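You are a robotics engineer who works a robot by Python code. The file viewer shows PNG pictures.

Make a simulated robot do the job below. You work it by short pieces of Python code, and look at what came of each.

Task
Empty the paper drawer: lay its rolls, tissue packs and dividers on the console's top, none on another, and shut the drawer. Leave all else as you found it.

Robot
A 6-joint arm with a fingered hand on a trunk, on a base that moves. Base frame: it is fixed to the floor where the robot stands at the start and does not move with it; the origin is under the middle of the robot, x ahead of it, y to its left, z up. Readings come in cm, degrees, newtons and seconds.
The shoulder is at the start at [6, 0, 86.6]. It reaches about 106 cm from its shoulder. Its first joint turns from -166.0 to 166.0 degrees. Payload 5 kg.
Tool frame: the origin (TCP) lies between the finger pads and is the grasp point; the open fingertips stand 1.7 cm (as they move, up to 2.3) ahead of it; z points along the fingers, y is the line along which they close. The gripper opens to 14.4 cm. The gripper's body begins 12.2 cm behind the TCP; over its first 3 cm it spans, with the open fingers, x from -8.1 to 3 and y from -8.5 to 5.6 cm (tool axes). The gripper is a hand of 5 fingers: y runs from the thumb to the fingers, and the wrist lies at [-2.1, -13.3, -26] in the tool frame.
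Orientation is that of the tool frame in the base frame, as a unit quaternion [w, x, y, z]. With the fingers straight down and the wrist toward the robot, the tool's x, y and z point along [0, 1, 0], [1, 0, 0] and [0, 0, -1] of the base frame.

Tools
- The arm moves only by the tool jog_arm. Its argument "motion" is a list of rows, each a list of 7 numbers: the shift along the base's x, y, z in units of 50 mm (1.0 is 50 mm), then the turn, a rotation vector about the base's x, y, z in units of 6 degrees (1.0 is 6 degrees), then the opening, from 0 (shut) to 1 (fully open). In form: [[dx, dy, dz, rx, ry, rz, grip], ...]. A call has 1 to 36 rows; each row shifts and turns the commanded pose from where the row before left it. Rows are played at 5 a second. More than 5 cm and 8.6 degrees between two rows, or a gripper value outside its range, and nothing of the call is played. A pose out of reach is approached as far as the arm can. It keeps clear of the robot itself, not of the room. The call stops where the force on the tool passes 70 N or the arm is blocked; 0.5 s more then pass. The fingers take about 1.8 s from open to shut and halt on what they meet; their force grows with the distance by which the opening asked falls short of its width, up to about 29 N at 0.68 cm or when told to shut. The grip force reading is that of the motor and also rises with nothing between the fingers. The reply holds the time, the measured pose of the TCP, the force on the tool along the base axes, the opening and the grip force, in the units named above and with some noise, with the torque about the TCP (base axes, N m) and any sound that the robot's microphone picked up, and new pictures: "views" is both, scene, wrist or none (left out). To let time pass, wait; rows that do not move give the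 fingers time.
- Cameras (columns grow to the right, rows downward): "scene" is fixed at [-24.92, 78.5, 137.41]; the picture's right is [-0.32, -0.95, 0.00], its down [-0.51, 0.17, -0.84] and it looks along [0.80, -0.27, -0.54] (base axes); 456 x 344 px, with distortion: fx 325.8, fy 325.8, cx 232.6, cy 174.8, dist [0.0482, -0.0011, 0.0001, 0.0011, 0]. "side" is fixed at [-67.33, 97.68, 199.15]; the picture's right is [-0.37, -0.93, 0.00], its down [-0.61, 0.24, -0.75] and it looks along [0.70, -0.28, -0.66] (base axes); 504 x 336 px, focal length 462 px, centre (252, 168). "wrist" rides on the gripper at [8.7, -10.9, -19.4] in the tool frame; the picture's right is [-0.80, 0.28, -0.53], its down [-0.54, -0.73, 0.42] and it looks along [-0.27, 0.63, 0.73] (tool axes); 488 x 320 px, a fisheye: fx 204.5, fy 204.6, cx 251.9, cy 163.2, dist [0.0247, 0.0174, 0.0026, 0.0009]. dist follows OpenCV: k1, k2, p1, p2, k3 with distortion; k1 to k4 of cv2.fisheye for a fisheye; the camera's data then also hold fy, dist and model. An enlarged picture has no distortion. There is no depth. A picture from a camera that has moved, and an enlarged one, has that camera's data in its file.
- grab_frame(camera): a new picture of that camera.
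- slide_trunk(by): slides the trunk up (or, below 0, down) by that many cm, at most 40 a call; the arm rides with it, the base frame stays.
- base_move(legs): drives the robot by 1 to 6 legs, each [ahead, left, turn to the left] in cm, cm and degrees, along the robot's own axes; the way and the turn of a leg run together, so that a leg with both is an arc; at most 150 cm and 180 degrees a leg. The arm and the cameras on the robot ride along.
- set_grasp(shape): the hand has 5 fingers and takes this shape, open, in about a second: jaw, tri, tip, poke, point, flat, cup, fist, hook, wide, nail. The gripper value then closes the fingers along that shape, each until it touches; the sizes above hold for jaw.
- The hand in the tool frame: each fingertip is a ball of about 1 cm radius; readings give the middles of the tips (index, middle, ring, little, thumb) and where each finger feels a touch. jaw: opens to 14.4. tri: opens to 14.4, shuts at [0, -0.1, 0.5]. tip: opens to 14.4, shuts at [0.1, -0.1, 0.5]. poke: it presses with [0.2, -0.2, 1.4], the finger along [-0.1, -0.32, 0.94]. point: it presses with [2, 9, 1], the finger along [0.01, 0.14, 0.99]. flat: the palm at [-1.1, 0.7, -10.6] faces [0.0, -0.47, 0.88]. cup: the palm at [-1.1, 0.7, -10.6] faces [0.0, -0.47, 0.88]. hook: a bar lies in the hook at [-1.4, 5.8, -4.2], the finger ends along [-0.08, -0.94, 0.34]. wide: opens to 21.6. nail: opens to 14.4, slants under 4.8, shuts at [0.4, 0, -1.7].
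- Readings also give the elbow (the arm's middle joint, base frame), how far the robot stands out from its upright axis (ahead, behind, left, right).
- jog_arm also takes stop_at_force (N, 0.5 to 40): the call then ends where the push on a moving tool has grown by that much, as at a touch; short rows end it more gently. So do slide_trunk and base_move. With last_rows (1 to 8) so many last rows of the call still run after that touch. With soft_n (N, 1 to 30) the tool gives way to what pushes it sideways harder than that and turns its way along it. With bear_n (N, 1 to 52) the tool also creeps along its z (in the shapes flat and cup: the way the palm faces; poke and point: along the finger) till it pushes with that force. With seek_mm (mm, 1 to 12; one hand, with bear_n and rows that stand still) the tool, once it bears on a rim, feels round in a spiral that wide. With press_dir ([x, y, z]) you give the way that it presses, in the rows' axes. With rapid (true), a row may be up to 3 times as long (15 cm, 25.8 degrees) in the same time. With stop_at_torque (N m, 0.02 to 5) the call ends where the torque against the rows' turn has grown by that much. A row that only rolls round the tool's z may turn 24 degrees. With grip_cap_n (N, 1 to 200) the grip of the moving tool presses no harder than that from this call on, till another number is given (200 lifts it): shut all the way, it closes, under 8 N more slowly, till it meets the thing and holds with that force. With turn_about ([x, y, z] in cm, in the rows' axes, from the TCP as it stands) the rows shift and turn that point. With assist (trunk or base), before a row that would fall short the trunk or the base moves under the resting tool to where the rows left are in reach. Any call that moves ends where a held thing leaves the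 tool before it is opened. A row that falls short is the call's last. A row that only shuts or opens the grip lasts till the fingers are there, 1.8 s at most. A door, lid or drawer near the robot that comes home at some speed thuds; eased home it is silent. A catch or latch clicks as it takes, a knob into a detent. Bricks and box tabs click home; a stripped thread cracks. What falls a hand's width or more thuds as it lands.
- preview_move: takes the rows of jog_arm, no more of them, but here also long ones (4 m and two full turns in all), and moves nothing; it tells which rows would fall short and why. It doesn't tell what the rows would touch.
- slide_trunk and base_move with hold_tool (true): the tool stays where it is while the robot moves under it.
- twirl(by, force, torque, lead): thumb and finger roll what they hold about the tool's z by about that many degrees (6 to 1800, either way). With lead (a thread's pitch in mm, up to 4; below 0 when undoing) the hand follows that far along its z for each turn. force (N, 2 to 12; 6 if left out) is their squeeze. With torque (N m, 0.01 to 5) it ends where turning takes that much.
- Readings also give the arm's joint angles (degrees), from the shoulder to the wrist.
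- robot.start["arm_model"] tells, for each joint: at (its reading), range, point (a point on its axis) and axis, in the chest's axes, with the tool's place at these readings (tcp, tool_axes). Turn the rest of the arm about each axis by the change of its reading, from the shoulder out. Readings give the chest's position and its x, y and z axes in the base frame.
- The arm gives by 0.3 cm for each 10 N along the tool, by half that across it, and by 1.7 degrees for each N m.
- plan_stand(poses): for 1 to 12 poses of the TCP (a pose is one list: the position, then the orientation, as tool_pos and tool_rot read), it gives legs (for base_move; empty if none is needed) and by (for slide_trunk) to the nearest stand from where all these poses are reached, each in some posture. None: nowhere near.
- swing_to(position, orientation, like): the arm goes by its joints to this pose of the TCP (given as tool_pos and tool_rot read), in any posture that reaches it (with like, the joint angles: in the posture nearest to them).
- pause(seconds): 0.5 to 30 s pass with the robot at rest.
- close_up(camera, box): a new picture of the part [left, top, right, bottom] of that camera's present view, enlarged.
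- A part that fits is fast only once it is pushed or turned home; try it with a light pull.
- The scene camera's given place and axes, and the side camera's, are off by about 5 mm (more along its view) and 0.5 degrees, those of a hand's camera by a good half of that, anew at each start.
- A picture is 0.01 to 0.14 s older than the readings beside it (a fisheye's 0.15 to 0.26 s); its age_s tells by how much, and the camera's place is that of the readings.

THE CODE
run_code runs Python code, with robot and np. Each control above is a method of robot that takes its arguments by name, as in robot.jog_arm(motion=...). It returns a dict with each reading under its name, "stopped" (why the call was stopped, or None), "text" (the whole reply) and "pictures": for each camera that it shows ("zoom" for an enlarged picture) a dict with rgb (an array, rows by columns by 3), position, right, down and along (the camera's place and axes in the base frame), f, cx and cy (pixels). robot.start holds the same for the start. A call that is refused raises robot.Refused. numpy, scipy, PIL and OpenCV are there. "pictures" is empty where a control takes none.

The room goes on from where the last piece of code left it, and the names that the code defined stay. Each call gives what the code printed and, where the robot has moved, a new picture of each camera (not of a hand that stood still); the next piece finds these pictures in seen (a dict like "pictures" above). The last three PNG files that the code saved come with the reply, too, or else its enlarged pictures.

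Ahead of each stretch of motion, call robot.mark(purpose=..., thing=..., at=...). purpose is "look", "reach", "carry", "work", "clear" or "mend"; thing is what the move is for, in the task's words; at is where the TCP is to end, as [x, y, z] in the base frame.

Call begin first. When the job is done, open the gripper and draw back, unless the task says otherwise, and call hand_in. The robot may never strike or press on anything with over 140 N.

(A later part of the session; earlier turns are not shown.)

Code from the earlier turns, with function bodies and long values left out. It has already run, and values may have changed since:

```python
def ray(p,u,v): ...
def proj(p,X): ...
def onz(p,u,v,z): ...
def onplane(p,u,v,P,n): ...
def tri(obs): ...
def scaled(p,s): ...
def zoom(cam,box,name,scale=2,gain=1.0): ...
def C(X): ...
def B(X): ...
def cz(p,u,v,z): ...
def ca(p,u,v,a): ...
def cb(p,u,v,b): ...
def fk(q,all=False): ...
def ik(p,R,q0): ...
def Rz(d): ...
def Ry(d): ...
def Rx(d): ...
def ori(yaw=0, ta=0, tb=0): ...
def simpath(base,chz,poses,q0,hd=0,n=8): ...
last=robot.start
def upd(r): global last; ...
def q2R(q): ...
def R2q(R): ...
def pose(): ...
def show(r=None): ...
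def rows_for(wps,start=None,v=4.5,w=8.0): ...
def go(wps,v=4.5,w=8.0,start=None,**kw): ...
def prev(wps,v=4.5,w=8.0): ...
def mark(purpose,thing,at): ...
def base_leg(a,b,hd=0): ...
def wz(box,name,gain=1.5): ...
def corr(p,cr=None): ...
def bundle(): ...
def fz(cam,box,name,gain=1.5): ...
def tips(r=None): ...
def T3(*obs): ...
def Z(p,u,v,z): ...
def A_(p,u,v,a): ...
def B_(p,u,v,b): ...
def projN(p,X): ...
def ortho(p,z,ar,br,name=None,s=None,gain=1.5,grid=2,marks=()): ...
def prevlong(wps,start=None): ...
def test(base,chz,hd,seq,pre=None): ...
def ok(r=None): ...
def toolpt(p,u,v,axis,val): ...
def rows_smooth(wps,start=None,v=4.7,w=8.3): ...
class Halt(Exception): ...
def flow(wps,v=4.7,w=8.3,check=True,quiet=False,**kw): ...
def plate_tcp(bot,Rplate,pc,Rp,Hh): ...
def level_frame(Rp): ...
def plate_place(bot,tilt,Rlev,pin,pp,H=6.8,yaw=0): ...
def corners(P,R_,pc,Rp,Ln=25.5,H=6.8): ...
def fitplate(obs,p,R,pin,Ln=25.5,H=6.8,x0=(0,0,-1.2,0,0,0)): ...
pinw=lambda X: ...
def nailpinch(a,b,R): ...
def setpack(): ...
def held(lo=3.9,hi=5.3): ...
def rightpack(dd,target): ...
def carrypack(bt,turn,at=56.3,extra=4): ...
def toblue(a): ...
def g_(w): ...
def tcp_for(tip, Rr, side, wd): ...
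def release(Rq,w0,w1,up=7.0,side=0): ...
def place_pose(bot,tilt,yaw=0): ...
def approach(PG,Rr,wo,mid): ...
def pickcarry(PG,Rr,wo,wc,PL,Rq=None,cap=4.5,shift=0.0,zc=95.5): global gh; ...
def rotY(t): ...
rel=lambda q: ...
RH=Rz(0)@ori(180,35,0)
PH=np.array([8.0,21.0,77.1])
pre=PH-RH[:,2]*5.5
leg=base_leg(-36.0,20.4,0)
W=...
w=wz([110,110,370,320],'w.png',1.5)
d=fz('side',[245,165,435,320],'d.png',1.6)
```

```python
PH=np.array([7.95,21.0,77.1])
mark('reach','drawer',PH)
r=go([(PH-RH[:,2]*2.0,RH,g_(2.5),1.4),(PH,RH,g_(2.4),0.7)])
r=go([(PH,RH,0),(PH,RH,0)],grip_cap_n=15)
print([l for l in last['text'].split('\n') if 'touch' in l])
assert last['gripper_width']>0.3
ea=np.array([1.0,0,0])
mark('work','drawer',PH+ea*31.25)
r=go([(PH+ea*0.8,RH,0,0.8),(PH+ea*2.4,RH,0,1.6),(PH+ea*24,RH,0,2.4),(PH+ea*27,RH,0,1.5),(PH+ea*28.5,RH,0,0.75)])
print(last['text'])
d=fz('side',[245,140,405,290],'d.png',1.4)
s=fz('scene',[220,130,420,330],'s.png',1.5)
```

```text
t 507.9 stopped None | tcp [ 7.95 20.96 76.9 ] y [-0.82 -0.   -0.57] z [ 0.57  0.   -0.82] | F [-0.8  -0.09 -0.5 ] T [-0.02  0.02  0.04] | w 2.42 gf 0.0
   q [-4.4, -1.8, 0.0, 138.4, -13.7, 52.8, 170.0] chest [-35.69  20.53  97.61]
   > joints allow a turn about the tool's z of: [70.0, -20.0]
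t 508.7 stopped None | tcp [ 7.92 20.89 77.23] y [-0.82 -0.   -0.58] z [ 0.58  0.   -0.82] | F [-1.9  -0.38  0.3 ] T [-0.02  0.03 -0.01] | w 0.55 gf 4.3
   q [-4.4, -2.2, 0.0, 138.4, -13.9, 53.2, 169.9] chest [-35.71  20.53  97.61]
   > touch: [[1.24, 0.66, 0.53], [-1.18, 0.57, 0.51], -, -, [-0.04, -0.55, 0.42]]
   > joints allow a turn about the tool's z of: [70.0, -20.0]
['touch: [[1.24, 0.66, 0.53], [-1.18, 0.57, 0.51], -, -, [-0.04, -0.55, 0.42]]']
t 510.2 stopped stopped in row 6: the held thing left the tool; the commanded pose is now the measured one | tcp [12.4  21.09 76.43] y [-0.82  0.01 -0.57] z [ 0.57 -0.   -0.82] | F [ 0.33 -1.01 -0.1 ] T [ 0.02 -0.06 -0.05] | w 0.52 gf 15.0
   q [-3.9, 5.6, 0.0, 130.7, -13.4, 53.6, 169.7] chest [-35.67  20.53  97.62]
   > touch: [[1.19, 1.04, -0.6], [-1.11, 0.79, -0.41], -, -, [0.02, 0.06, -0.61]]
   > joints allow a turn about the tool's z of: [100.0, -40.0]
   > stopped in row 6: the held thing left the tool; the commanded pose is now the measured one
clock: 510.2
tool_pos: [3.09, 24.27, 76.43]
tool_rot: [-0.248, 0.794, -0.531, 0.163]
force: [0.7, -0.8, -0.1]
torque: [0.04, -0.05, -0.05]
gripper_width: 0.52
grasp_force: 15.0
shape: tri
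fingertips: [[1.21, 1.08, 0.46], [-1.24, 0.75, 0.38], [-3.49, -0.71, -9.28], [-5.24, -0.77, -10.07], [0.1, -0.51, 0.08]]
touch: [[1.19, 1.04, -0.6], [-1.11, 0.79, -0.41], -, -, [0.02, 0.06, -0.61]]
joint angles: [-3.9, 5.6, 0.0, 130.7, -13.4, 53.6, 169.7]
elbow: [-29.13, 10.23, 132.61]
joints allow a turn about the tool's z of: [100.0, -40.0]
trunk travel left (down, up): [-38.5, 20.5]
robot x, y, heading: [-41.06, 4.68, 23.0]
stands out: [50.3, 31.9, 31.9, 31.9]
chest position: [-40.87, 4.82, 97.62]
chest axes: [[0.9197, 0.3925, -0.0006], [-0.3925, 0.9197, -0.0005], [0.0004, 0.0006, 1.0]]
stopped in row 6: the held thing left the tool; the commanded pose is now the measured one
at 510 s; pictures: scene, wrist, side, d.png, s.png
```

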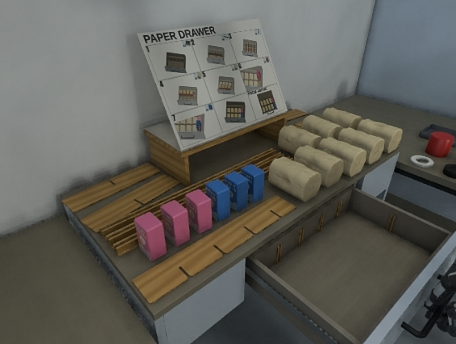

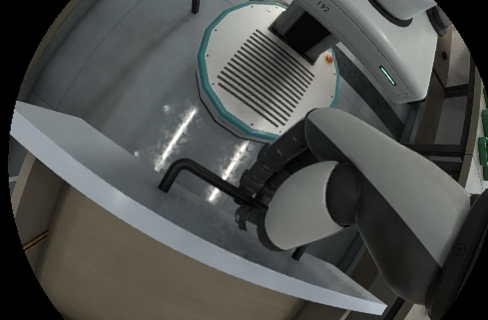

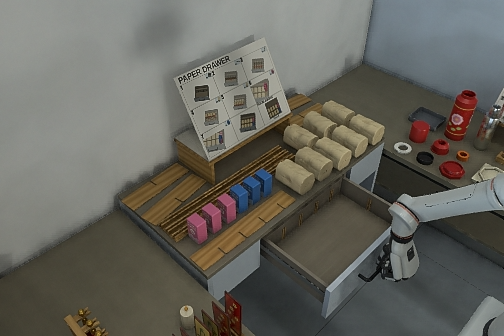

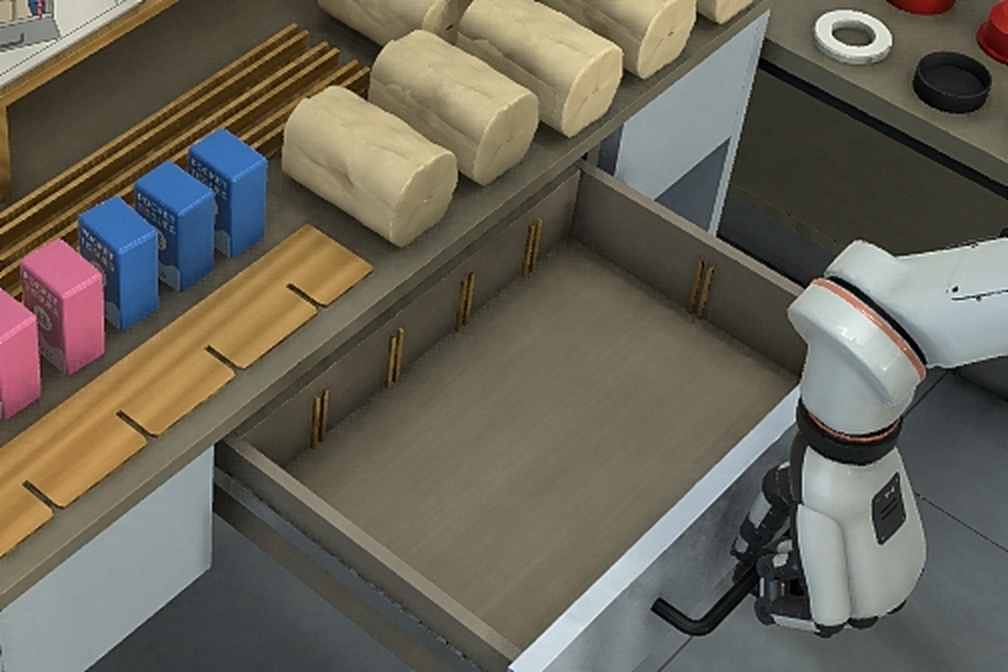

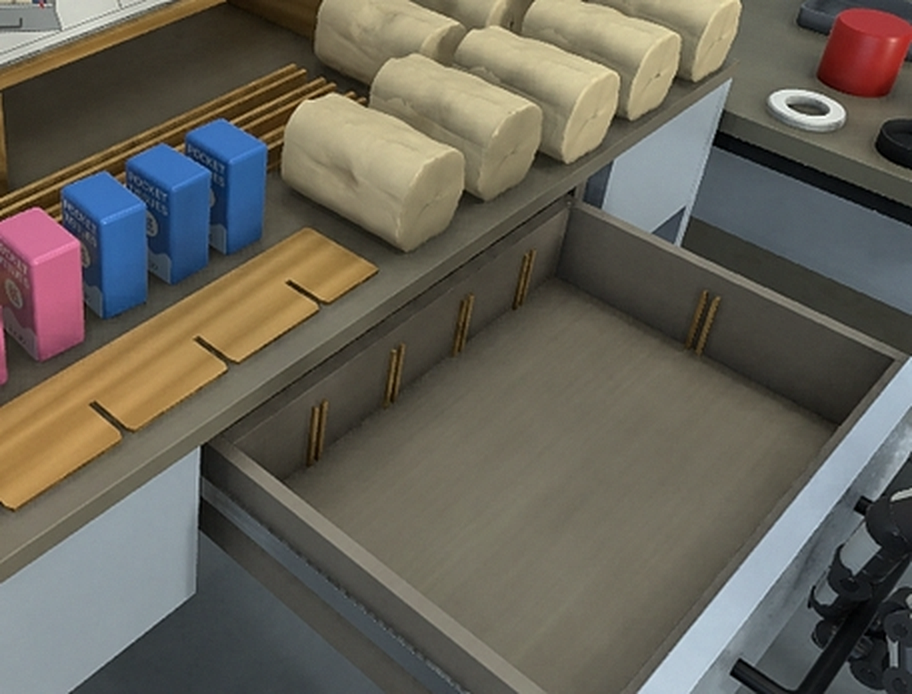

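```python
w=wz([110,110,370,320],'w.png',1.5)
d=fz('side',[300,230,420,330],'d.png',1.6)
p,R=pose(); print(p)
```

```text
[12.4  21.09 76.43]
at 510 s; pictures: w.png, d.png
```

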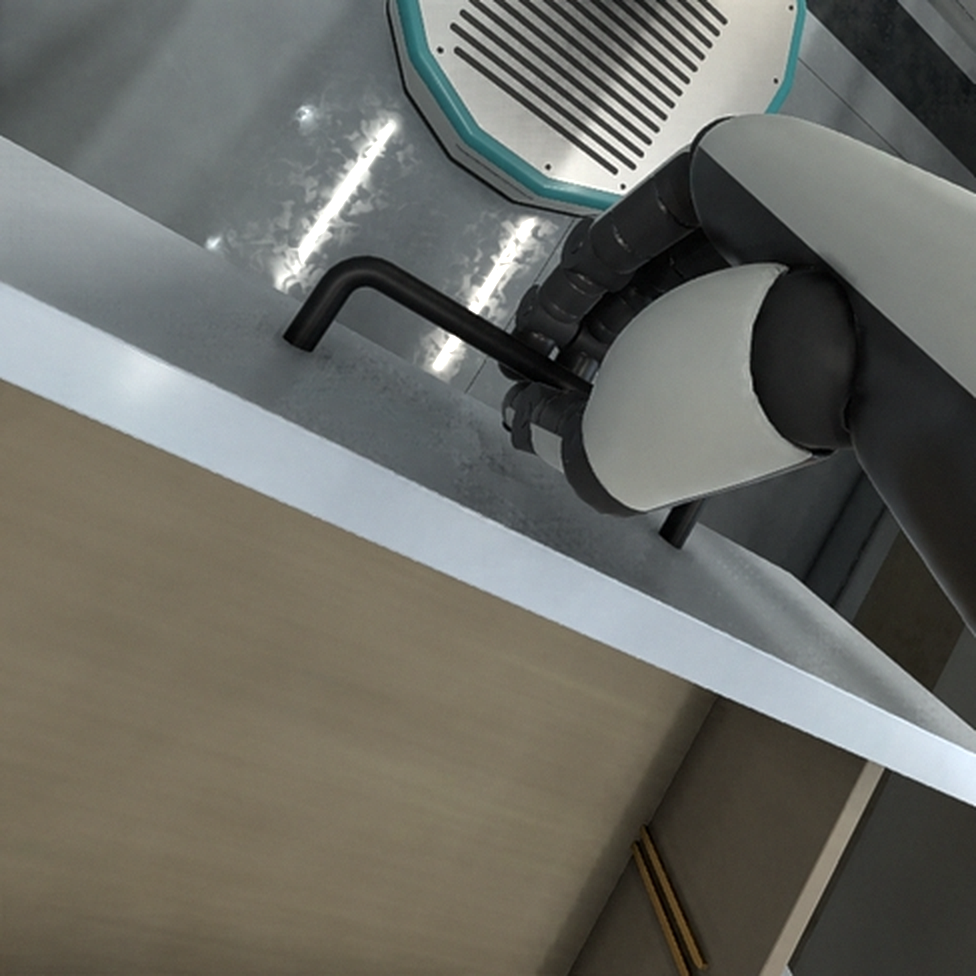

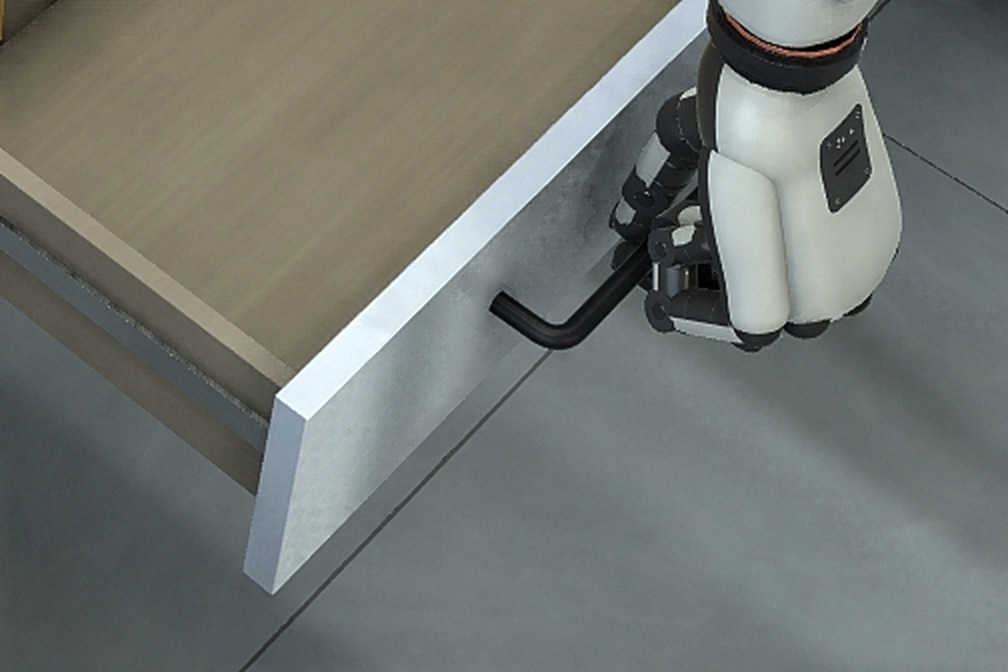

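```python
pb,e=T3((w,673,540),(d,494,303)); print(pb,e, Z(w,298,343,77.0))
rem=42.9-pb[0]; print('remaining',rem)
assert 26.5<rem<29
p,R=pose()
p0=np.array([p[0],21.0,76.5])
mark('work','drawer',p0+ea*rem)
r=go([(p0+ea*0.8,RH,0,0.8),(p0+ea*2.4,RH,0,1.6),(p0+ea*(rem-7),RH,0,2.4),(p0+ea*(rem-4),RH,0,1.5),(p0+ea*(rem-2.5),RH,0,0.75)])
if last['stopped'] is None:
    r=go([(p0+ea*(rem+0.7),RH,0,0.4)],stop_at_force=10)
print(last['text'])
d=fz('side',[245,140,405,290],'d.png',1.4)
s=fz('scene',[220,130,420,330],'s.png',1.5)
w=wz([40,60,400,320],'w.png',1.5)
```

```text
[14.95 30.13 76.99] [0.0, 0.0] [15.08 12.01 77.  ]
remaining 27.94722450040507
t 512.9 stopped stopped in row 11: the held thing left the tool; the commanded pose is now the measured one | tcp [29.79 20.95 76.28] y [-0.82  0.01 -0.57] z [ 0.57  0.   -0.82] | F [ 1.92 -1.37 -0.9 ] T [ 0.02 -0.1   0.  ] | w 0.0 gf 14.8
   q [-2.6, 28.7, 0.0, 98.0, -17.0, 64.9, 164.7] chest [-35.84  20.56  97.58]
   > touch: [[1.21, 0.81, -0.48], -, -, -, [0.04, 0.11, -0.12]]
   > joints allow a turn about the tool's z of: [180.0, -150.0]
   > stopped in row 11: the held thing left the tool; the commanded pose is now the measured one
clock: 512.9
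tool_pos: [19.13, 30.99, 76.28]
tool_rot: [-0.25, 0.795, -0.528, 0.162]
force: [2.3, -0.5, -0.9]
torque: [0.06, -0.08, 0.0]
gripper_width: 0.0
grasp_force: 14.8
shape: tri
fingertips: [[1.12, 0.97, 0.46], [-1.28, 0.56, 0.47], [-3.55, -0.6, -9.28], [-5.24, -0.77, -10.07], [0.25, -0.57, 0.23]]
touch: [[1.21, 0.81, -0.48], -, -, -, [0.04, 0.11, -0.12]]
joint angles: [-2.6, 28.7, 0.0, 98.0, -17.0, 64.9, 164.7]
elbow: [-17.21, 16.06, 126.86]
joints allow a turn about the tool's z of: [180.0, -150.0]
trunk travel left (down, up): [-38.5, 20.5]
robot x, y, heading: [-41.06, 4.67, 23.0]
stands out: [67.6, 31.9, 31.9, 31.9]
chest position: [-41.04, 4.78, 97.58]
chest axes: [[0.9198, 0.3924, -0.0013], [-0.3924, 0.9198, -0.0004], [0.001, 0.0009, 1.0]]
stopped in row 11: the held thing left the tool; the commanded pose is now the measured one
at 513 s; pictures: scene, wrist, side, d.png, s.png, w.png
```

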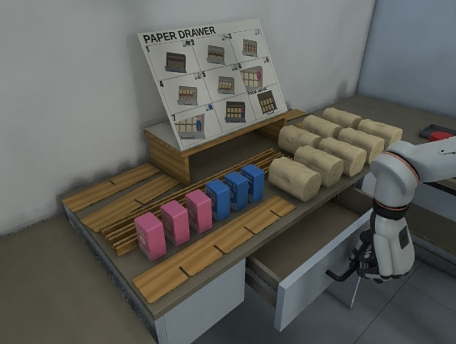

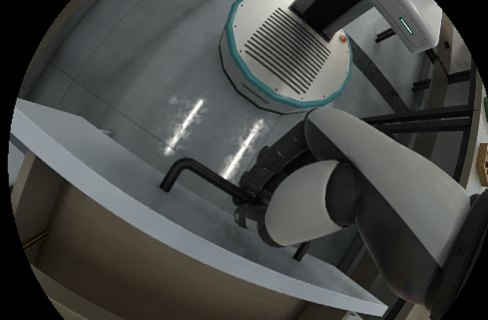

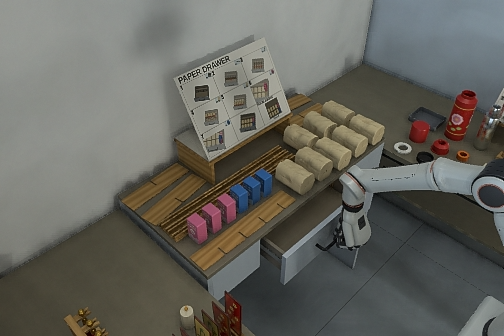

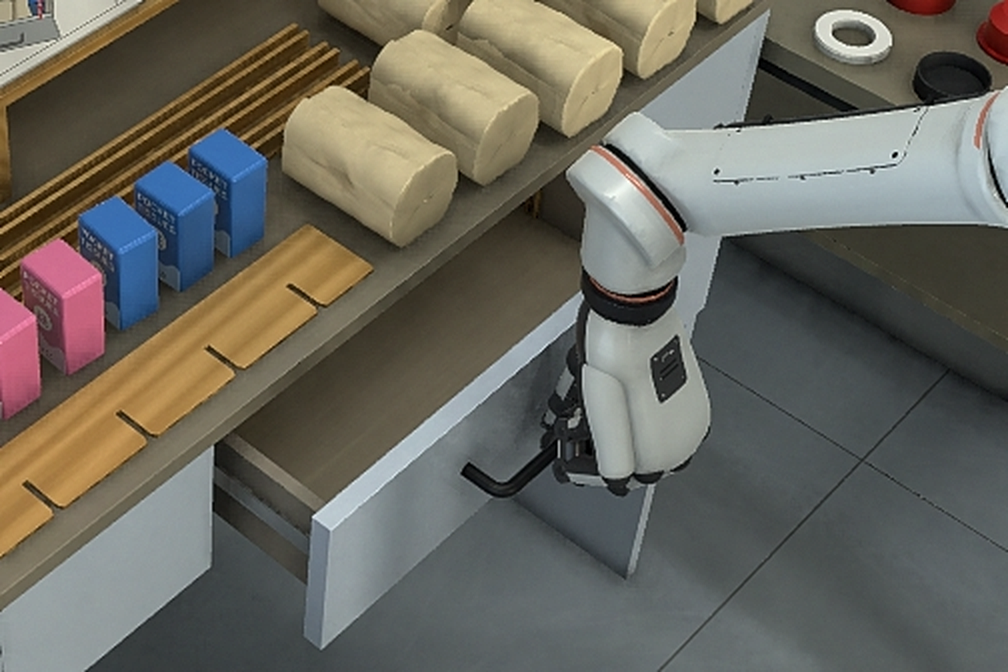

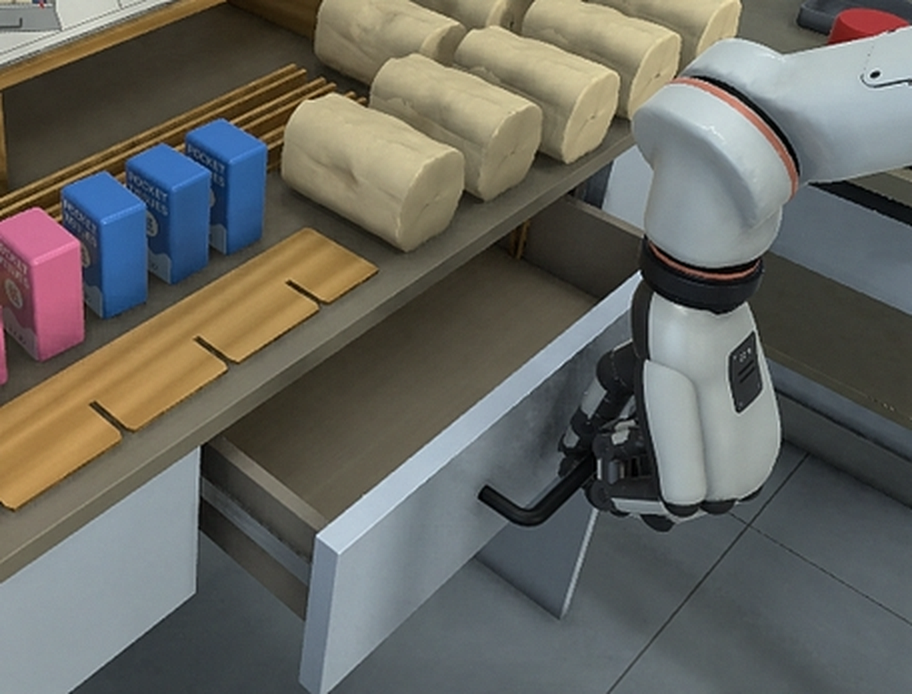

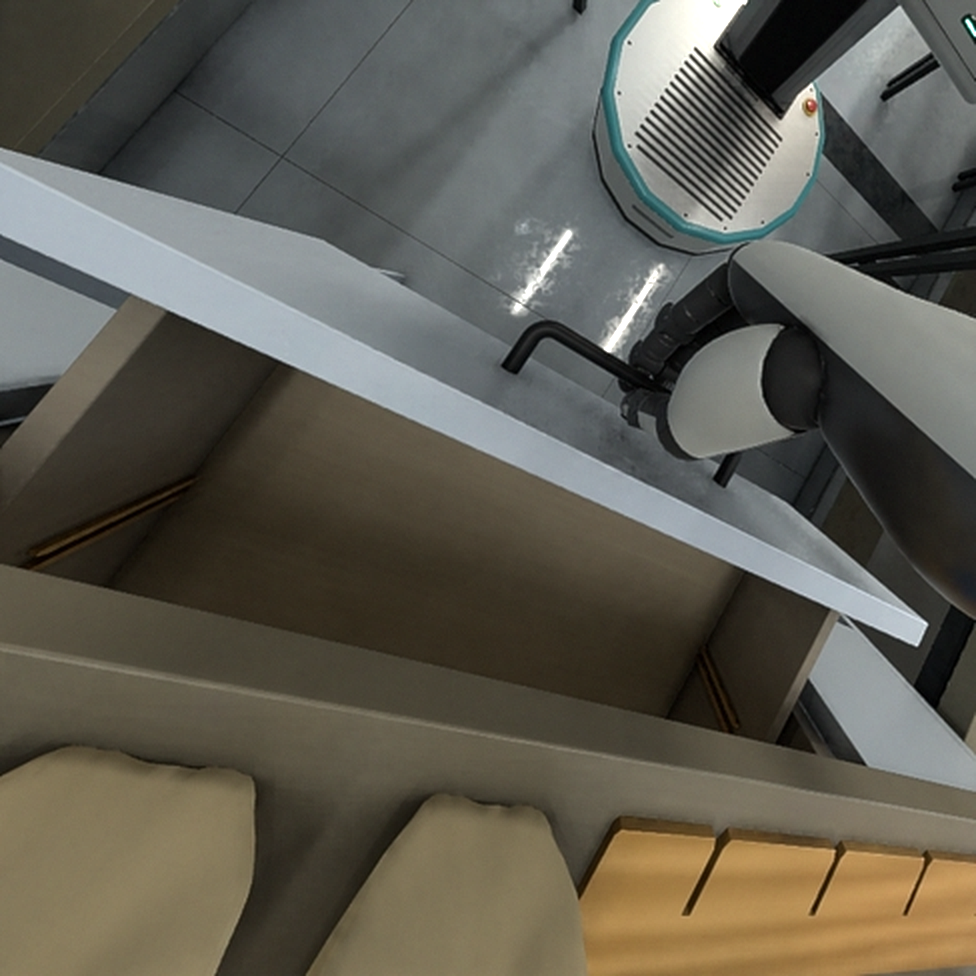

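```python
pb,e=T3((w,722,482),(d,465,468),(s,483,493)); print(pb,e)
rem=42.9-pb[0]; print('remaining',rem)
assert 9<rem<12
p,R=pose()
p0=np.array([p[0],21.0,76.4])
mark('work','drawer',p0+ea*rem)
r=go([(p0+ea*0.8,RH,0,0.8),(p0+ea*(rem-3.6),RH,0,1.6),(p0+ea*(rem-2.2),RH,0,0.7)])
if last['stopped'] is None:
    r=go([(p0+ea*(rem+0.8),RH,0,0.4)],stop_at_force=10)
print(last['text'])
d=fz('side',[235,140,395,290],'d.png',1.4)
s=fz('scene',[220,130,420,330],'s.png',1.5)
w=wz([40,60,400,320],'w.png',1.5)
```

```text
[32.19 30.09 77.1 ] [0.03, 0.08, 0.11]
remaining 10.70999809040331
t 514.9 stopped None | tcp [38.05 20.99 76.33] y [-0.82  0.   -0.57] z [ 0.57  0.   -0.82] | F [-4.41  0.37 -6.  ] T [ 0.05 -0.11 -0.08] | w 0.0 gf 14.8
   q [-2.4, 40.9, 0.0, 78.0, -20.5, 74.6, 161.2] chest [-35.8   20.57  97.58]
   > touch: [[1.19, 1.13, -0.79], -, -, -, -]
   > joints allow a turn about the tool's z of: [40.0, -150.0]
t 517.6 stopped stopped in row 9: the force on the tool changed by as much as was asked; the commanded pose now lies on the row's line, as far along as the tool got | tcp [41.15 20.99 76.3 ] y [-0.82  0.   -0.58] z [ 0.58 -0.   -0.82] | F [-4.91  0.47 -1.5 ] T [ 0.03 -0.12 -0.04] | w 0.0 gf 15.2
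   q [-2.4, 45.8, 0.0, 69.6, -22.1, 78.3, 160.3] chest [-35.81  20.57  97.58]
   > touch: [[1.15, 1.21, -0.75], -, -, -, -]
   > joints allow a turn about the tool's z of: [30.0, -150.0]
   > heard: click
   > stopped in row 9: the force on the tool changed by as much as was asked; the commanded pose now lies on the row's line, as far along as the tool got
clock: 517.6
tool_pos: [29.55, 35.5, 76.3]
tool_rot: [-0.253, 0.795, -0.526, 0.168]
force: [-4.7, -1.5, -1.5]
torque: [0.08, -0.1, -0.04]
gripper_width: 0.0
grasp_force: 15.2
shape: tri
fingertips: [[1.17, 1.21, 0.61], [-1.27, 0.61, 0.5], [-3.55, -0.6, -9.28], [-5.24, -0.77, -10.07], [0.21, -0.3, 0.25]]
touch: [[1.15, 1.21, -0.75], -, -, -, -]
joint angles: [-2.4, 45.8, 0.0, 69.6, -22.1, 78.3, 160.3]
elbow: [-10.21, 19.11, 119.48]
joints allow a turn about the tool's z of: [30.0, -150.0]
trunk travel left (down, up): [-38.5, 20.5]
robot x, y, heading: [-41.08, 4.67, 23.0]
stands out: [78.8, 31.9, 31.9, 31.9]
chest position: [-41.02, 4.8, 97.58]
chest axes: [[0.9197, 0.3925, -0.0018], [-0.3925, 0.9197, -0.0005], [0.0015, 0.0012, 1.0]]
heard: click
stopped in row 9: the force on the tool changed by as much as was asked; the commanded pose now lies on the row's line, as far along as the tool got
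at 518 s; pictures: scene, wrist, side, d.png, s.png, w.png
```

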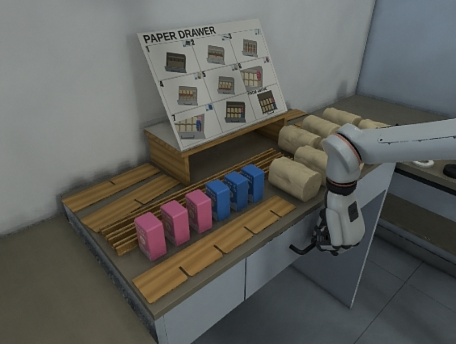

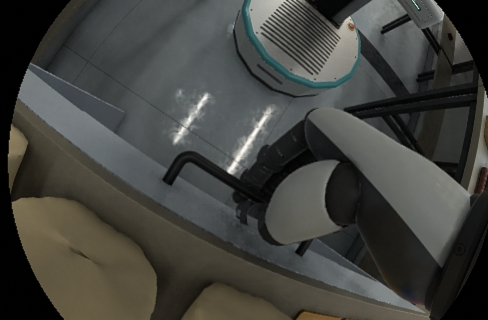

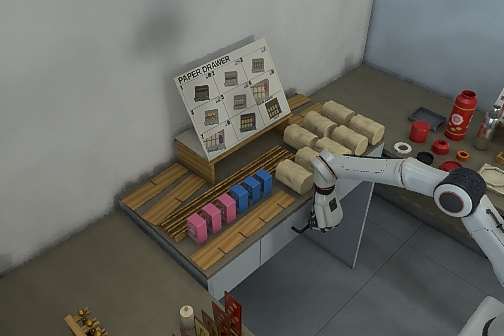

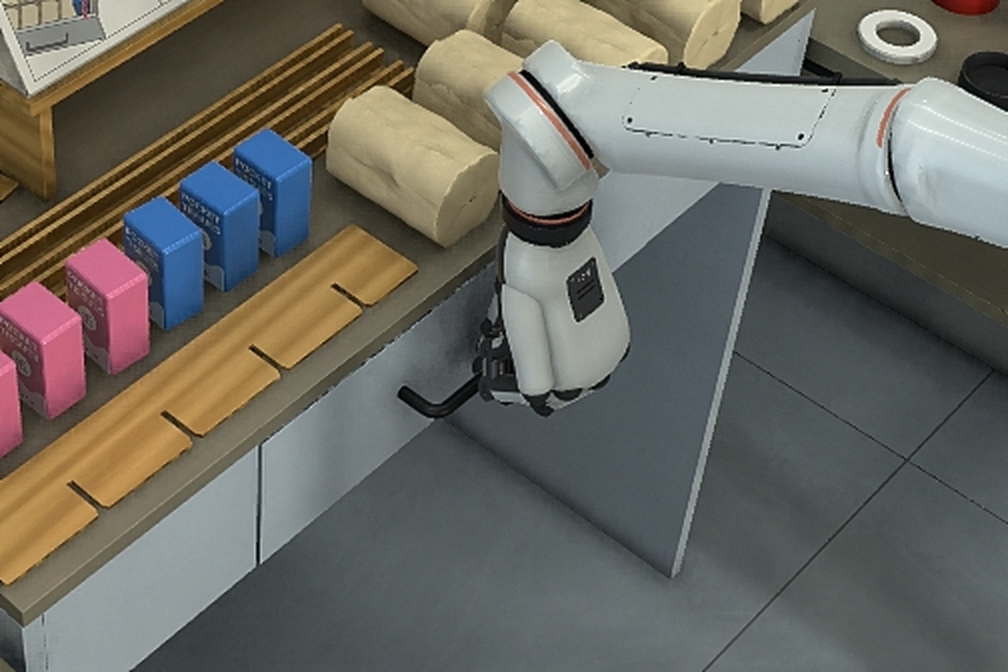

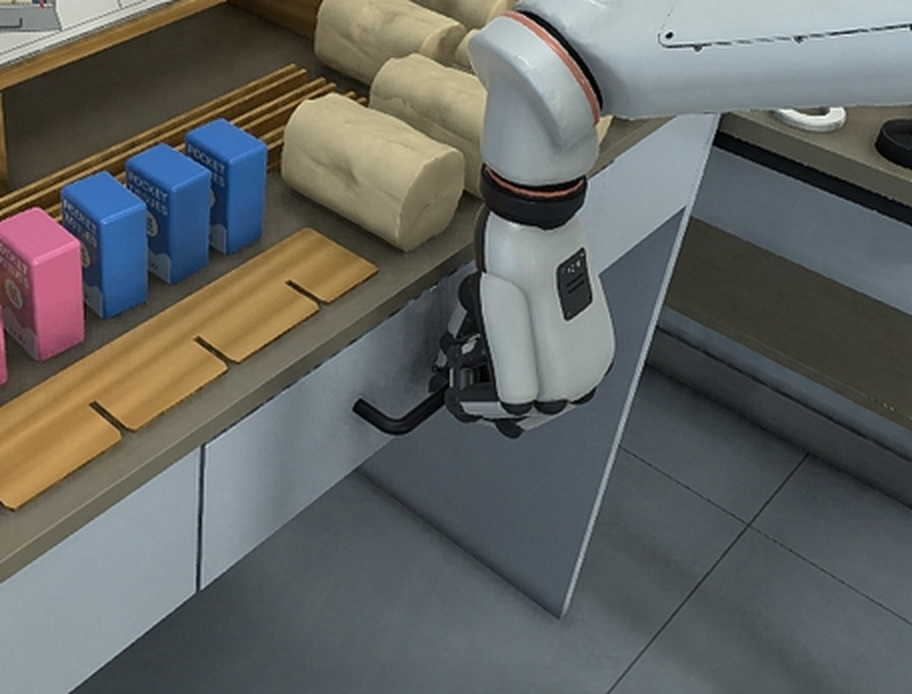

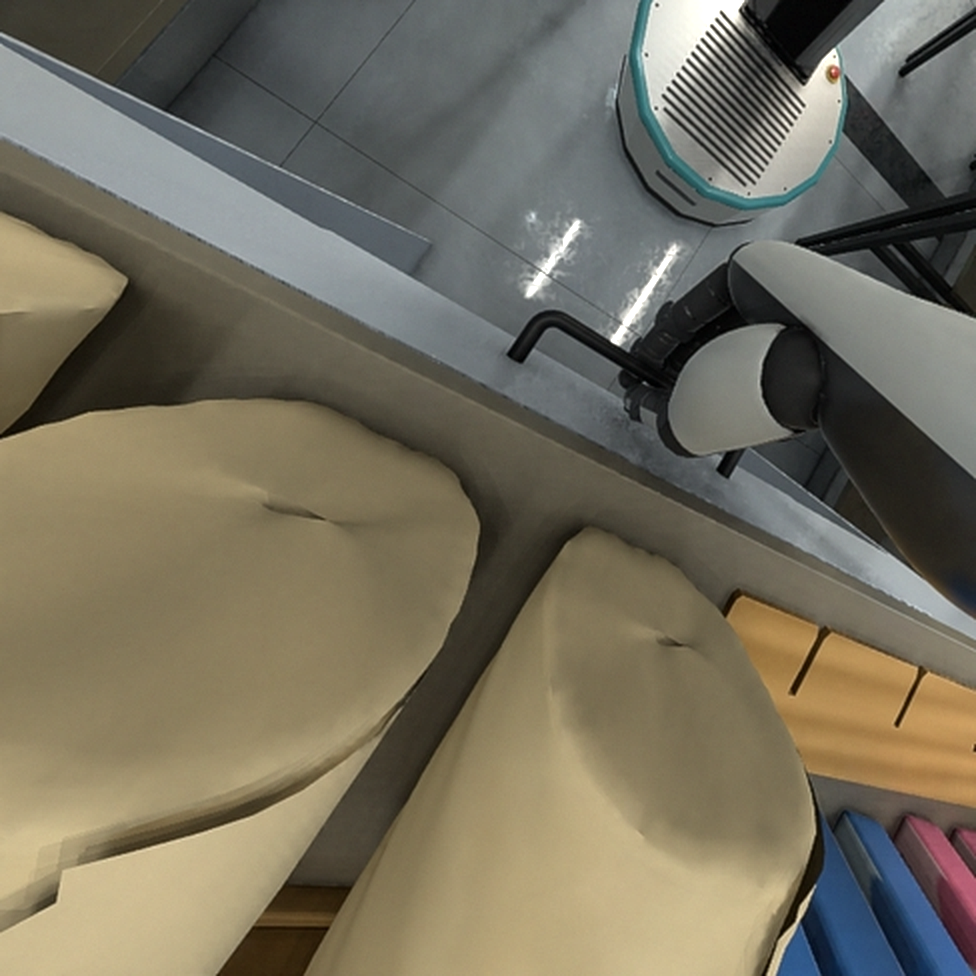

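```python
pb,e=T3((w,724,473),(d,402,392),(s,358,405)); print('post foot',pb,e)
bar=np.array([pb[0]-3.55,21.0,77.0]); zt=RH[:,2]
W=[(bar+zt*1.1+np.array([0.4,0,0.2]),RH,g_(1.2)),(bar+zt*0.7,RH,g_(2.1),0.4),(bar+zt*0.3,RH,g_(2.3),0.4),(bar-zt*2.6,RH,g_(2.3),0.8),(bar-zt*6+np.array([-1,0,0]),RH,g_(2.6),1.8),(np.array([26,21,88]),RH,g_(8),3.2),(np.array([20,21,91]),RH,1.0,2.2),(np.array([19.5,21,91.2]),RH,1.0)]
prev(W)
mark('clear','drawer',W[-1][0])
r=go(W,grip_cap_n=200)
print([l for l in last['text'].split('\n') if 'heard' in l])
d=fz('side',[105,80,405,320],'d.png',1.4)
s=fz('scene',[40,80,420,344],'s.png',1.5)
d5=fz('side',[235,190,355,290],'d5.png',1.5)
```

```text
post foot [42.95 30.09 77.1 ] [0.1, 0.07, 0.03]
20 every row is in reach
fingertips at the last pose, as now bent (base frame): [[9.5, 25.7, 90.4], [8.9, 28.1, 90.8], [3.7, 28.3, 99.5], [2.9, 29.8, 100.2], [10.0, 27.0, 91.6]]
t 522.1 stopped None | tcp [19.54 20.92 91.43] y [-0.82 -0.   -0.57] z [ 0.57 -0.   -0.82] | F [ 1.17 -0.07 -0.4 ] T [0.04 0.02 0.03] | w 14.32 gf 0.1
   q [-3.5, 3.4, 0.0, 109.3, -23.5, 81.9, 159.9] chest [-35.79  20.49  97.49]
   > joints allow a turn about the tool's z of: [40.0, -120.0]
[]
at 522 s; pictures: scene, wrist, side, d.png, s.png, d5.png
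```

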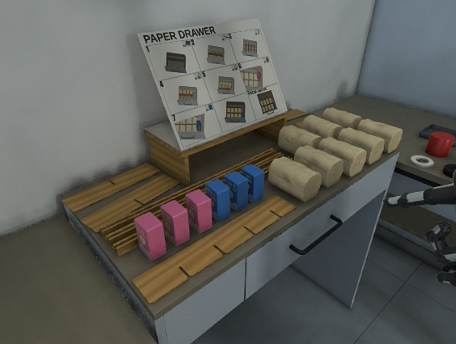

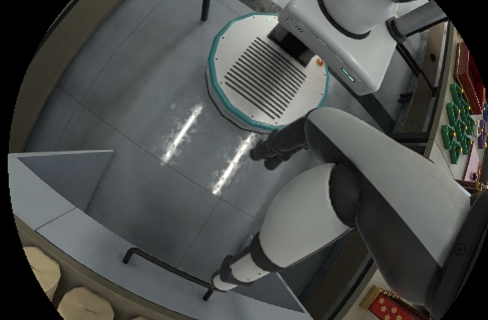

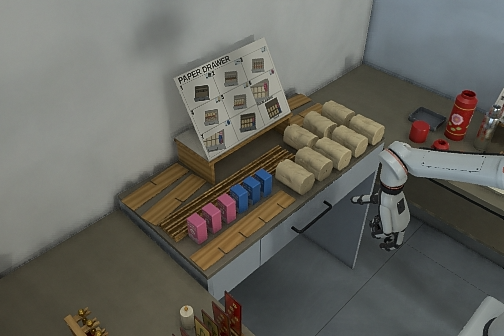

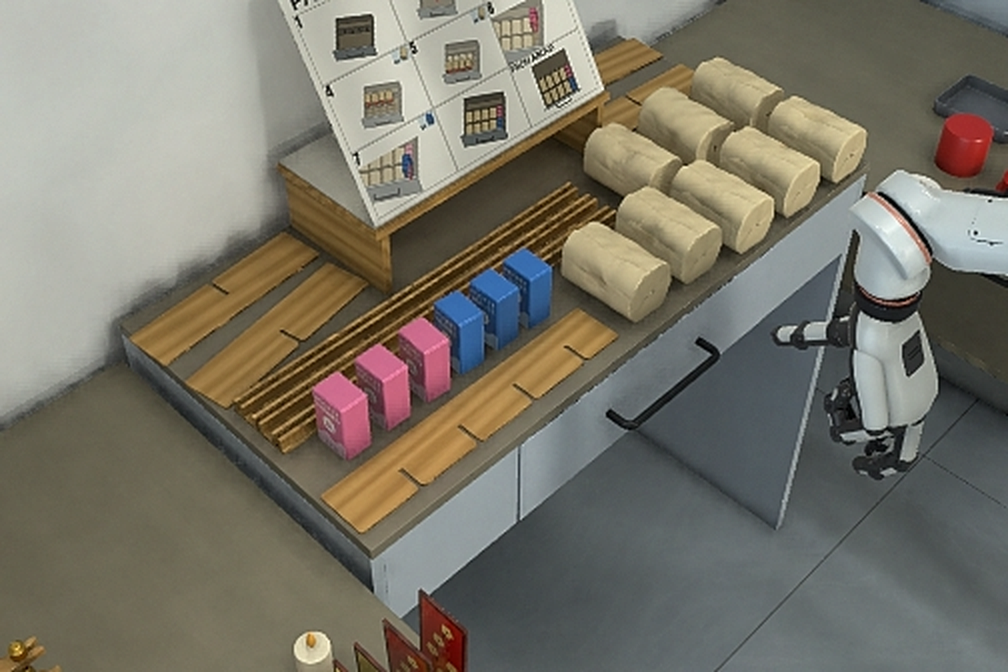

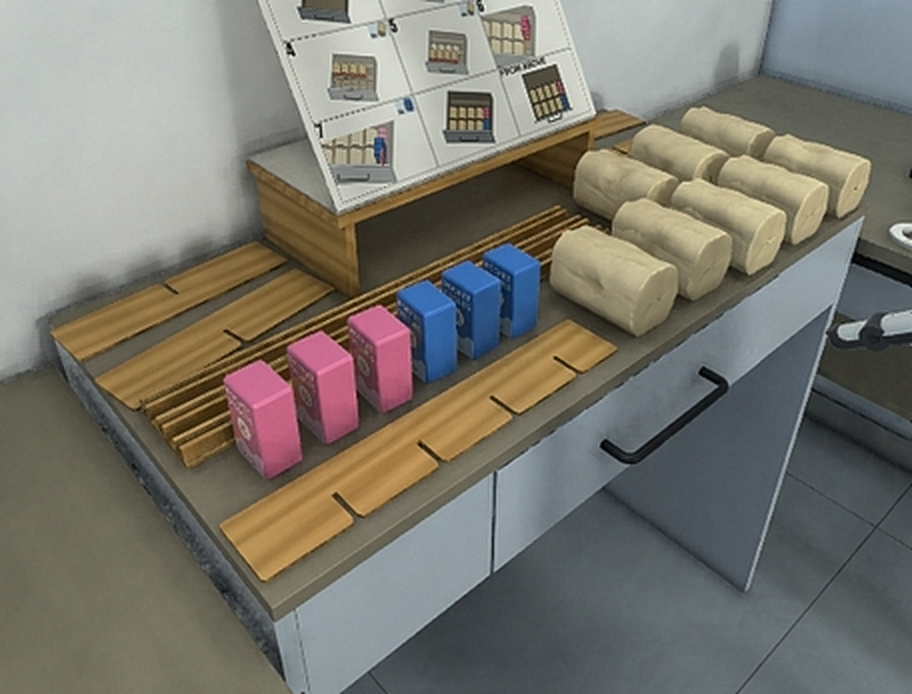

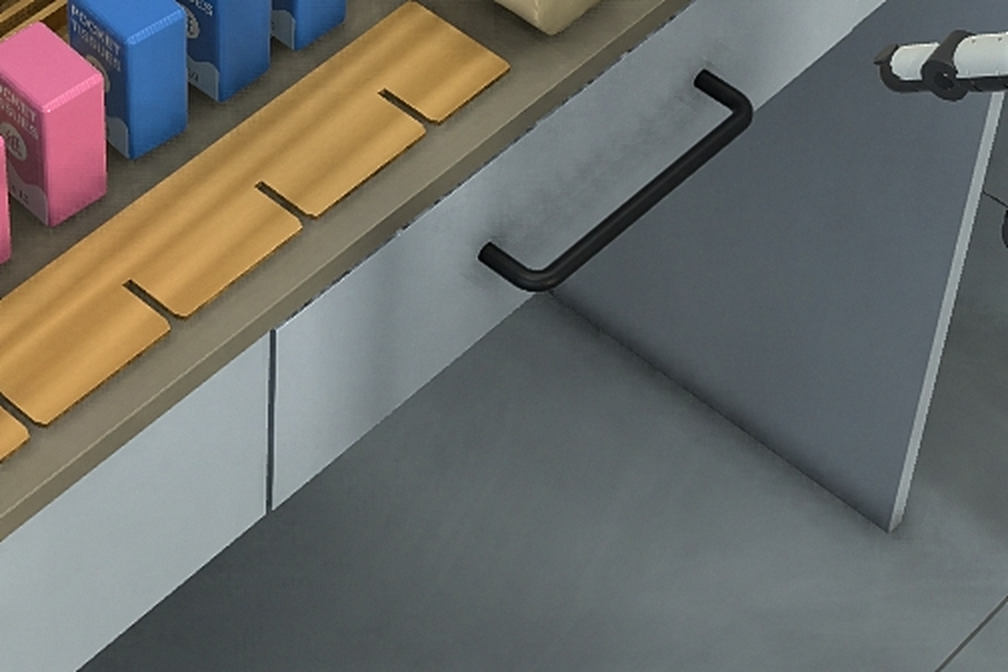

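```python
print('post feet',Z(d5,484,252,77.0),Z(d5,701,77,77.0))
d=fz('side',[270,85,400,200],'d.png',1.3)
from PIL import Image
a0=robot.start['pictures']['side']['rgb'] if 'pictures' in robot.start else None
a1=robot.grab_frame(camera='side')['pictures']['side']['rgb']
b0=robot.start['pictures']['scene']['rgb']; b1=robot.grab_frame(camera='scene')['pictures']['scene']['rgb']
im=np.zeros((336+344,1008,3),np.uint8)
im[:336,:504]=a0; im[:336,504:]=a1; im[336:,:456]=b0; im[336:,504:960]=b1
Image.fromarray(np.clip(im*1.3,0,255).astype(np.uint8)).save('cmp.png')
```

```text
post feet [43.11 30.07 77.  ] [43.12 11.97 77.  ]
at 522 s; pictures: d.png, cmp.png
```

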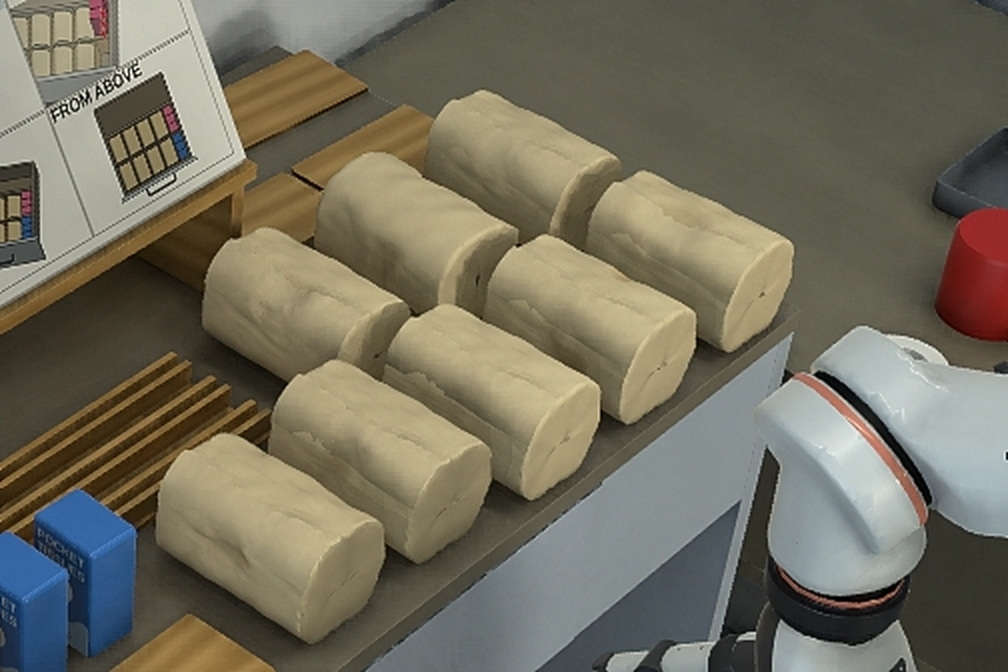

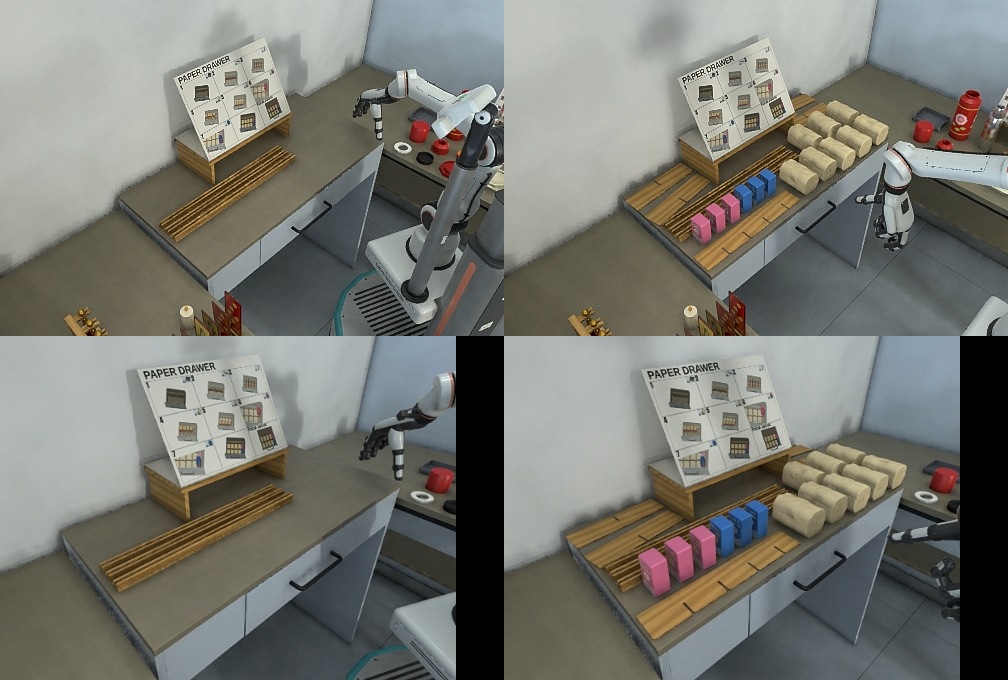

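Request:
hand_in()

```text
Handed in.
```

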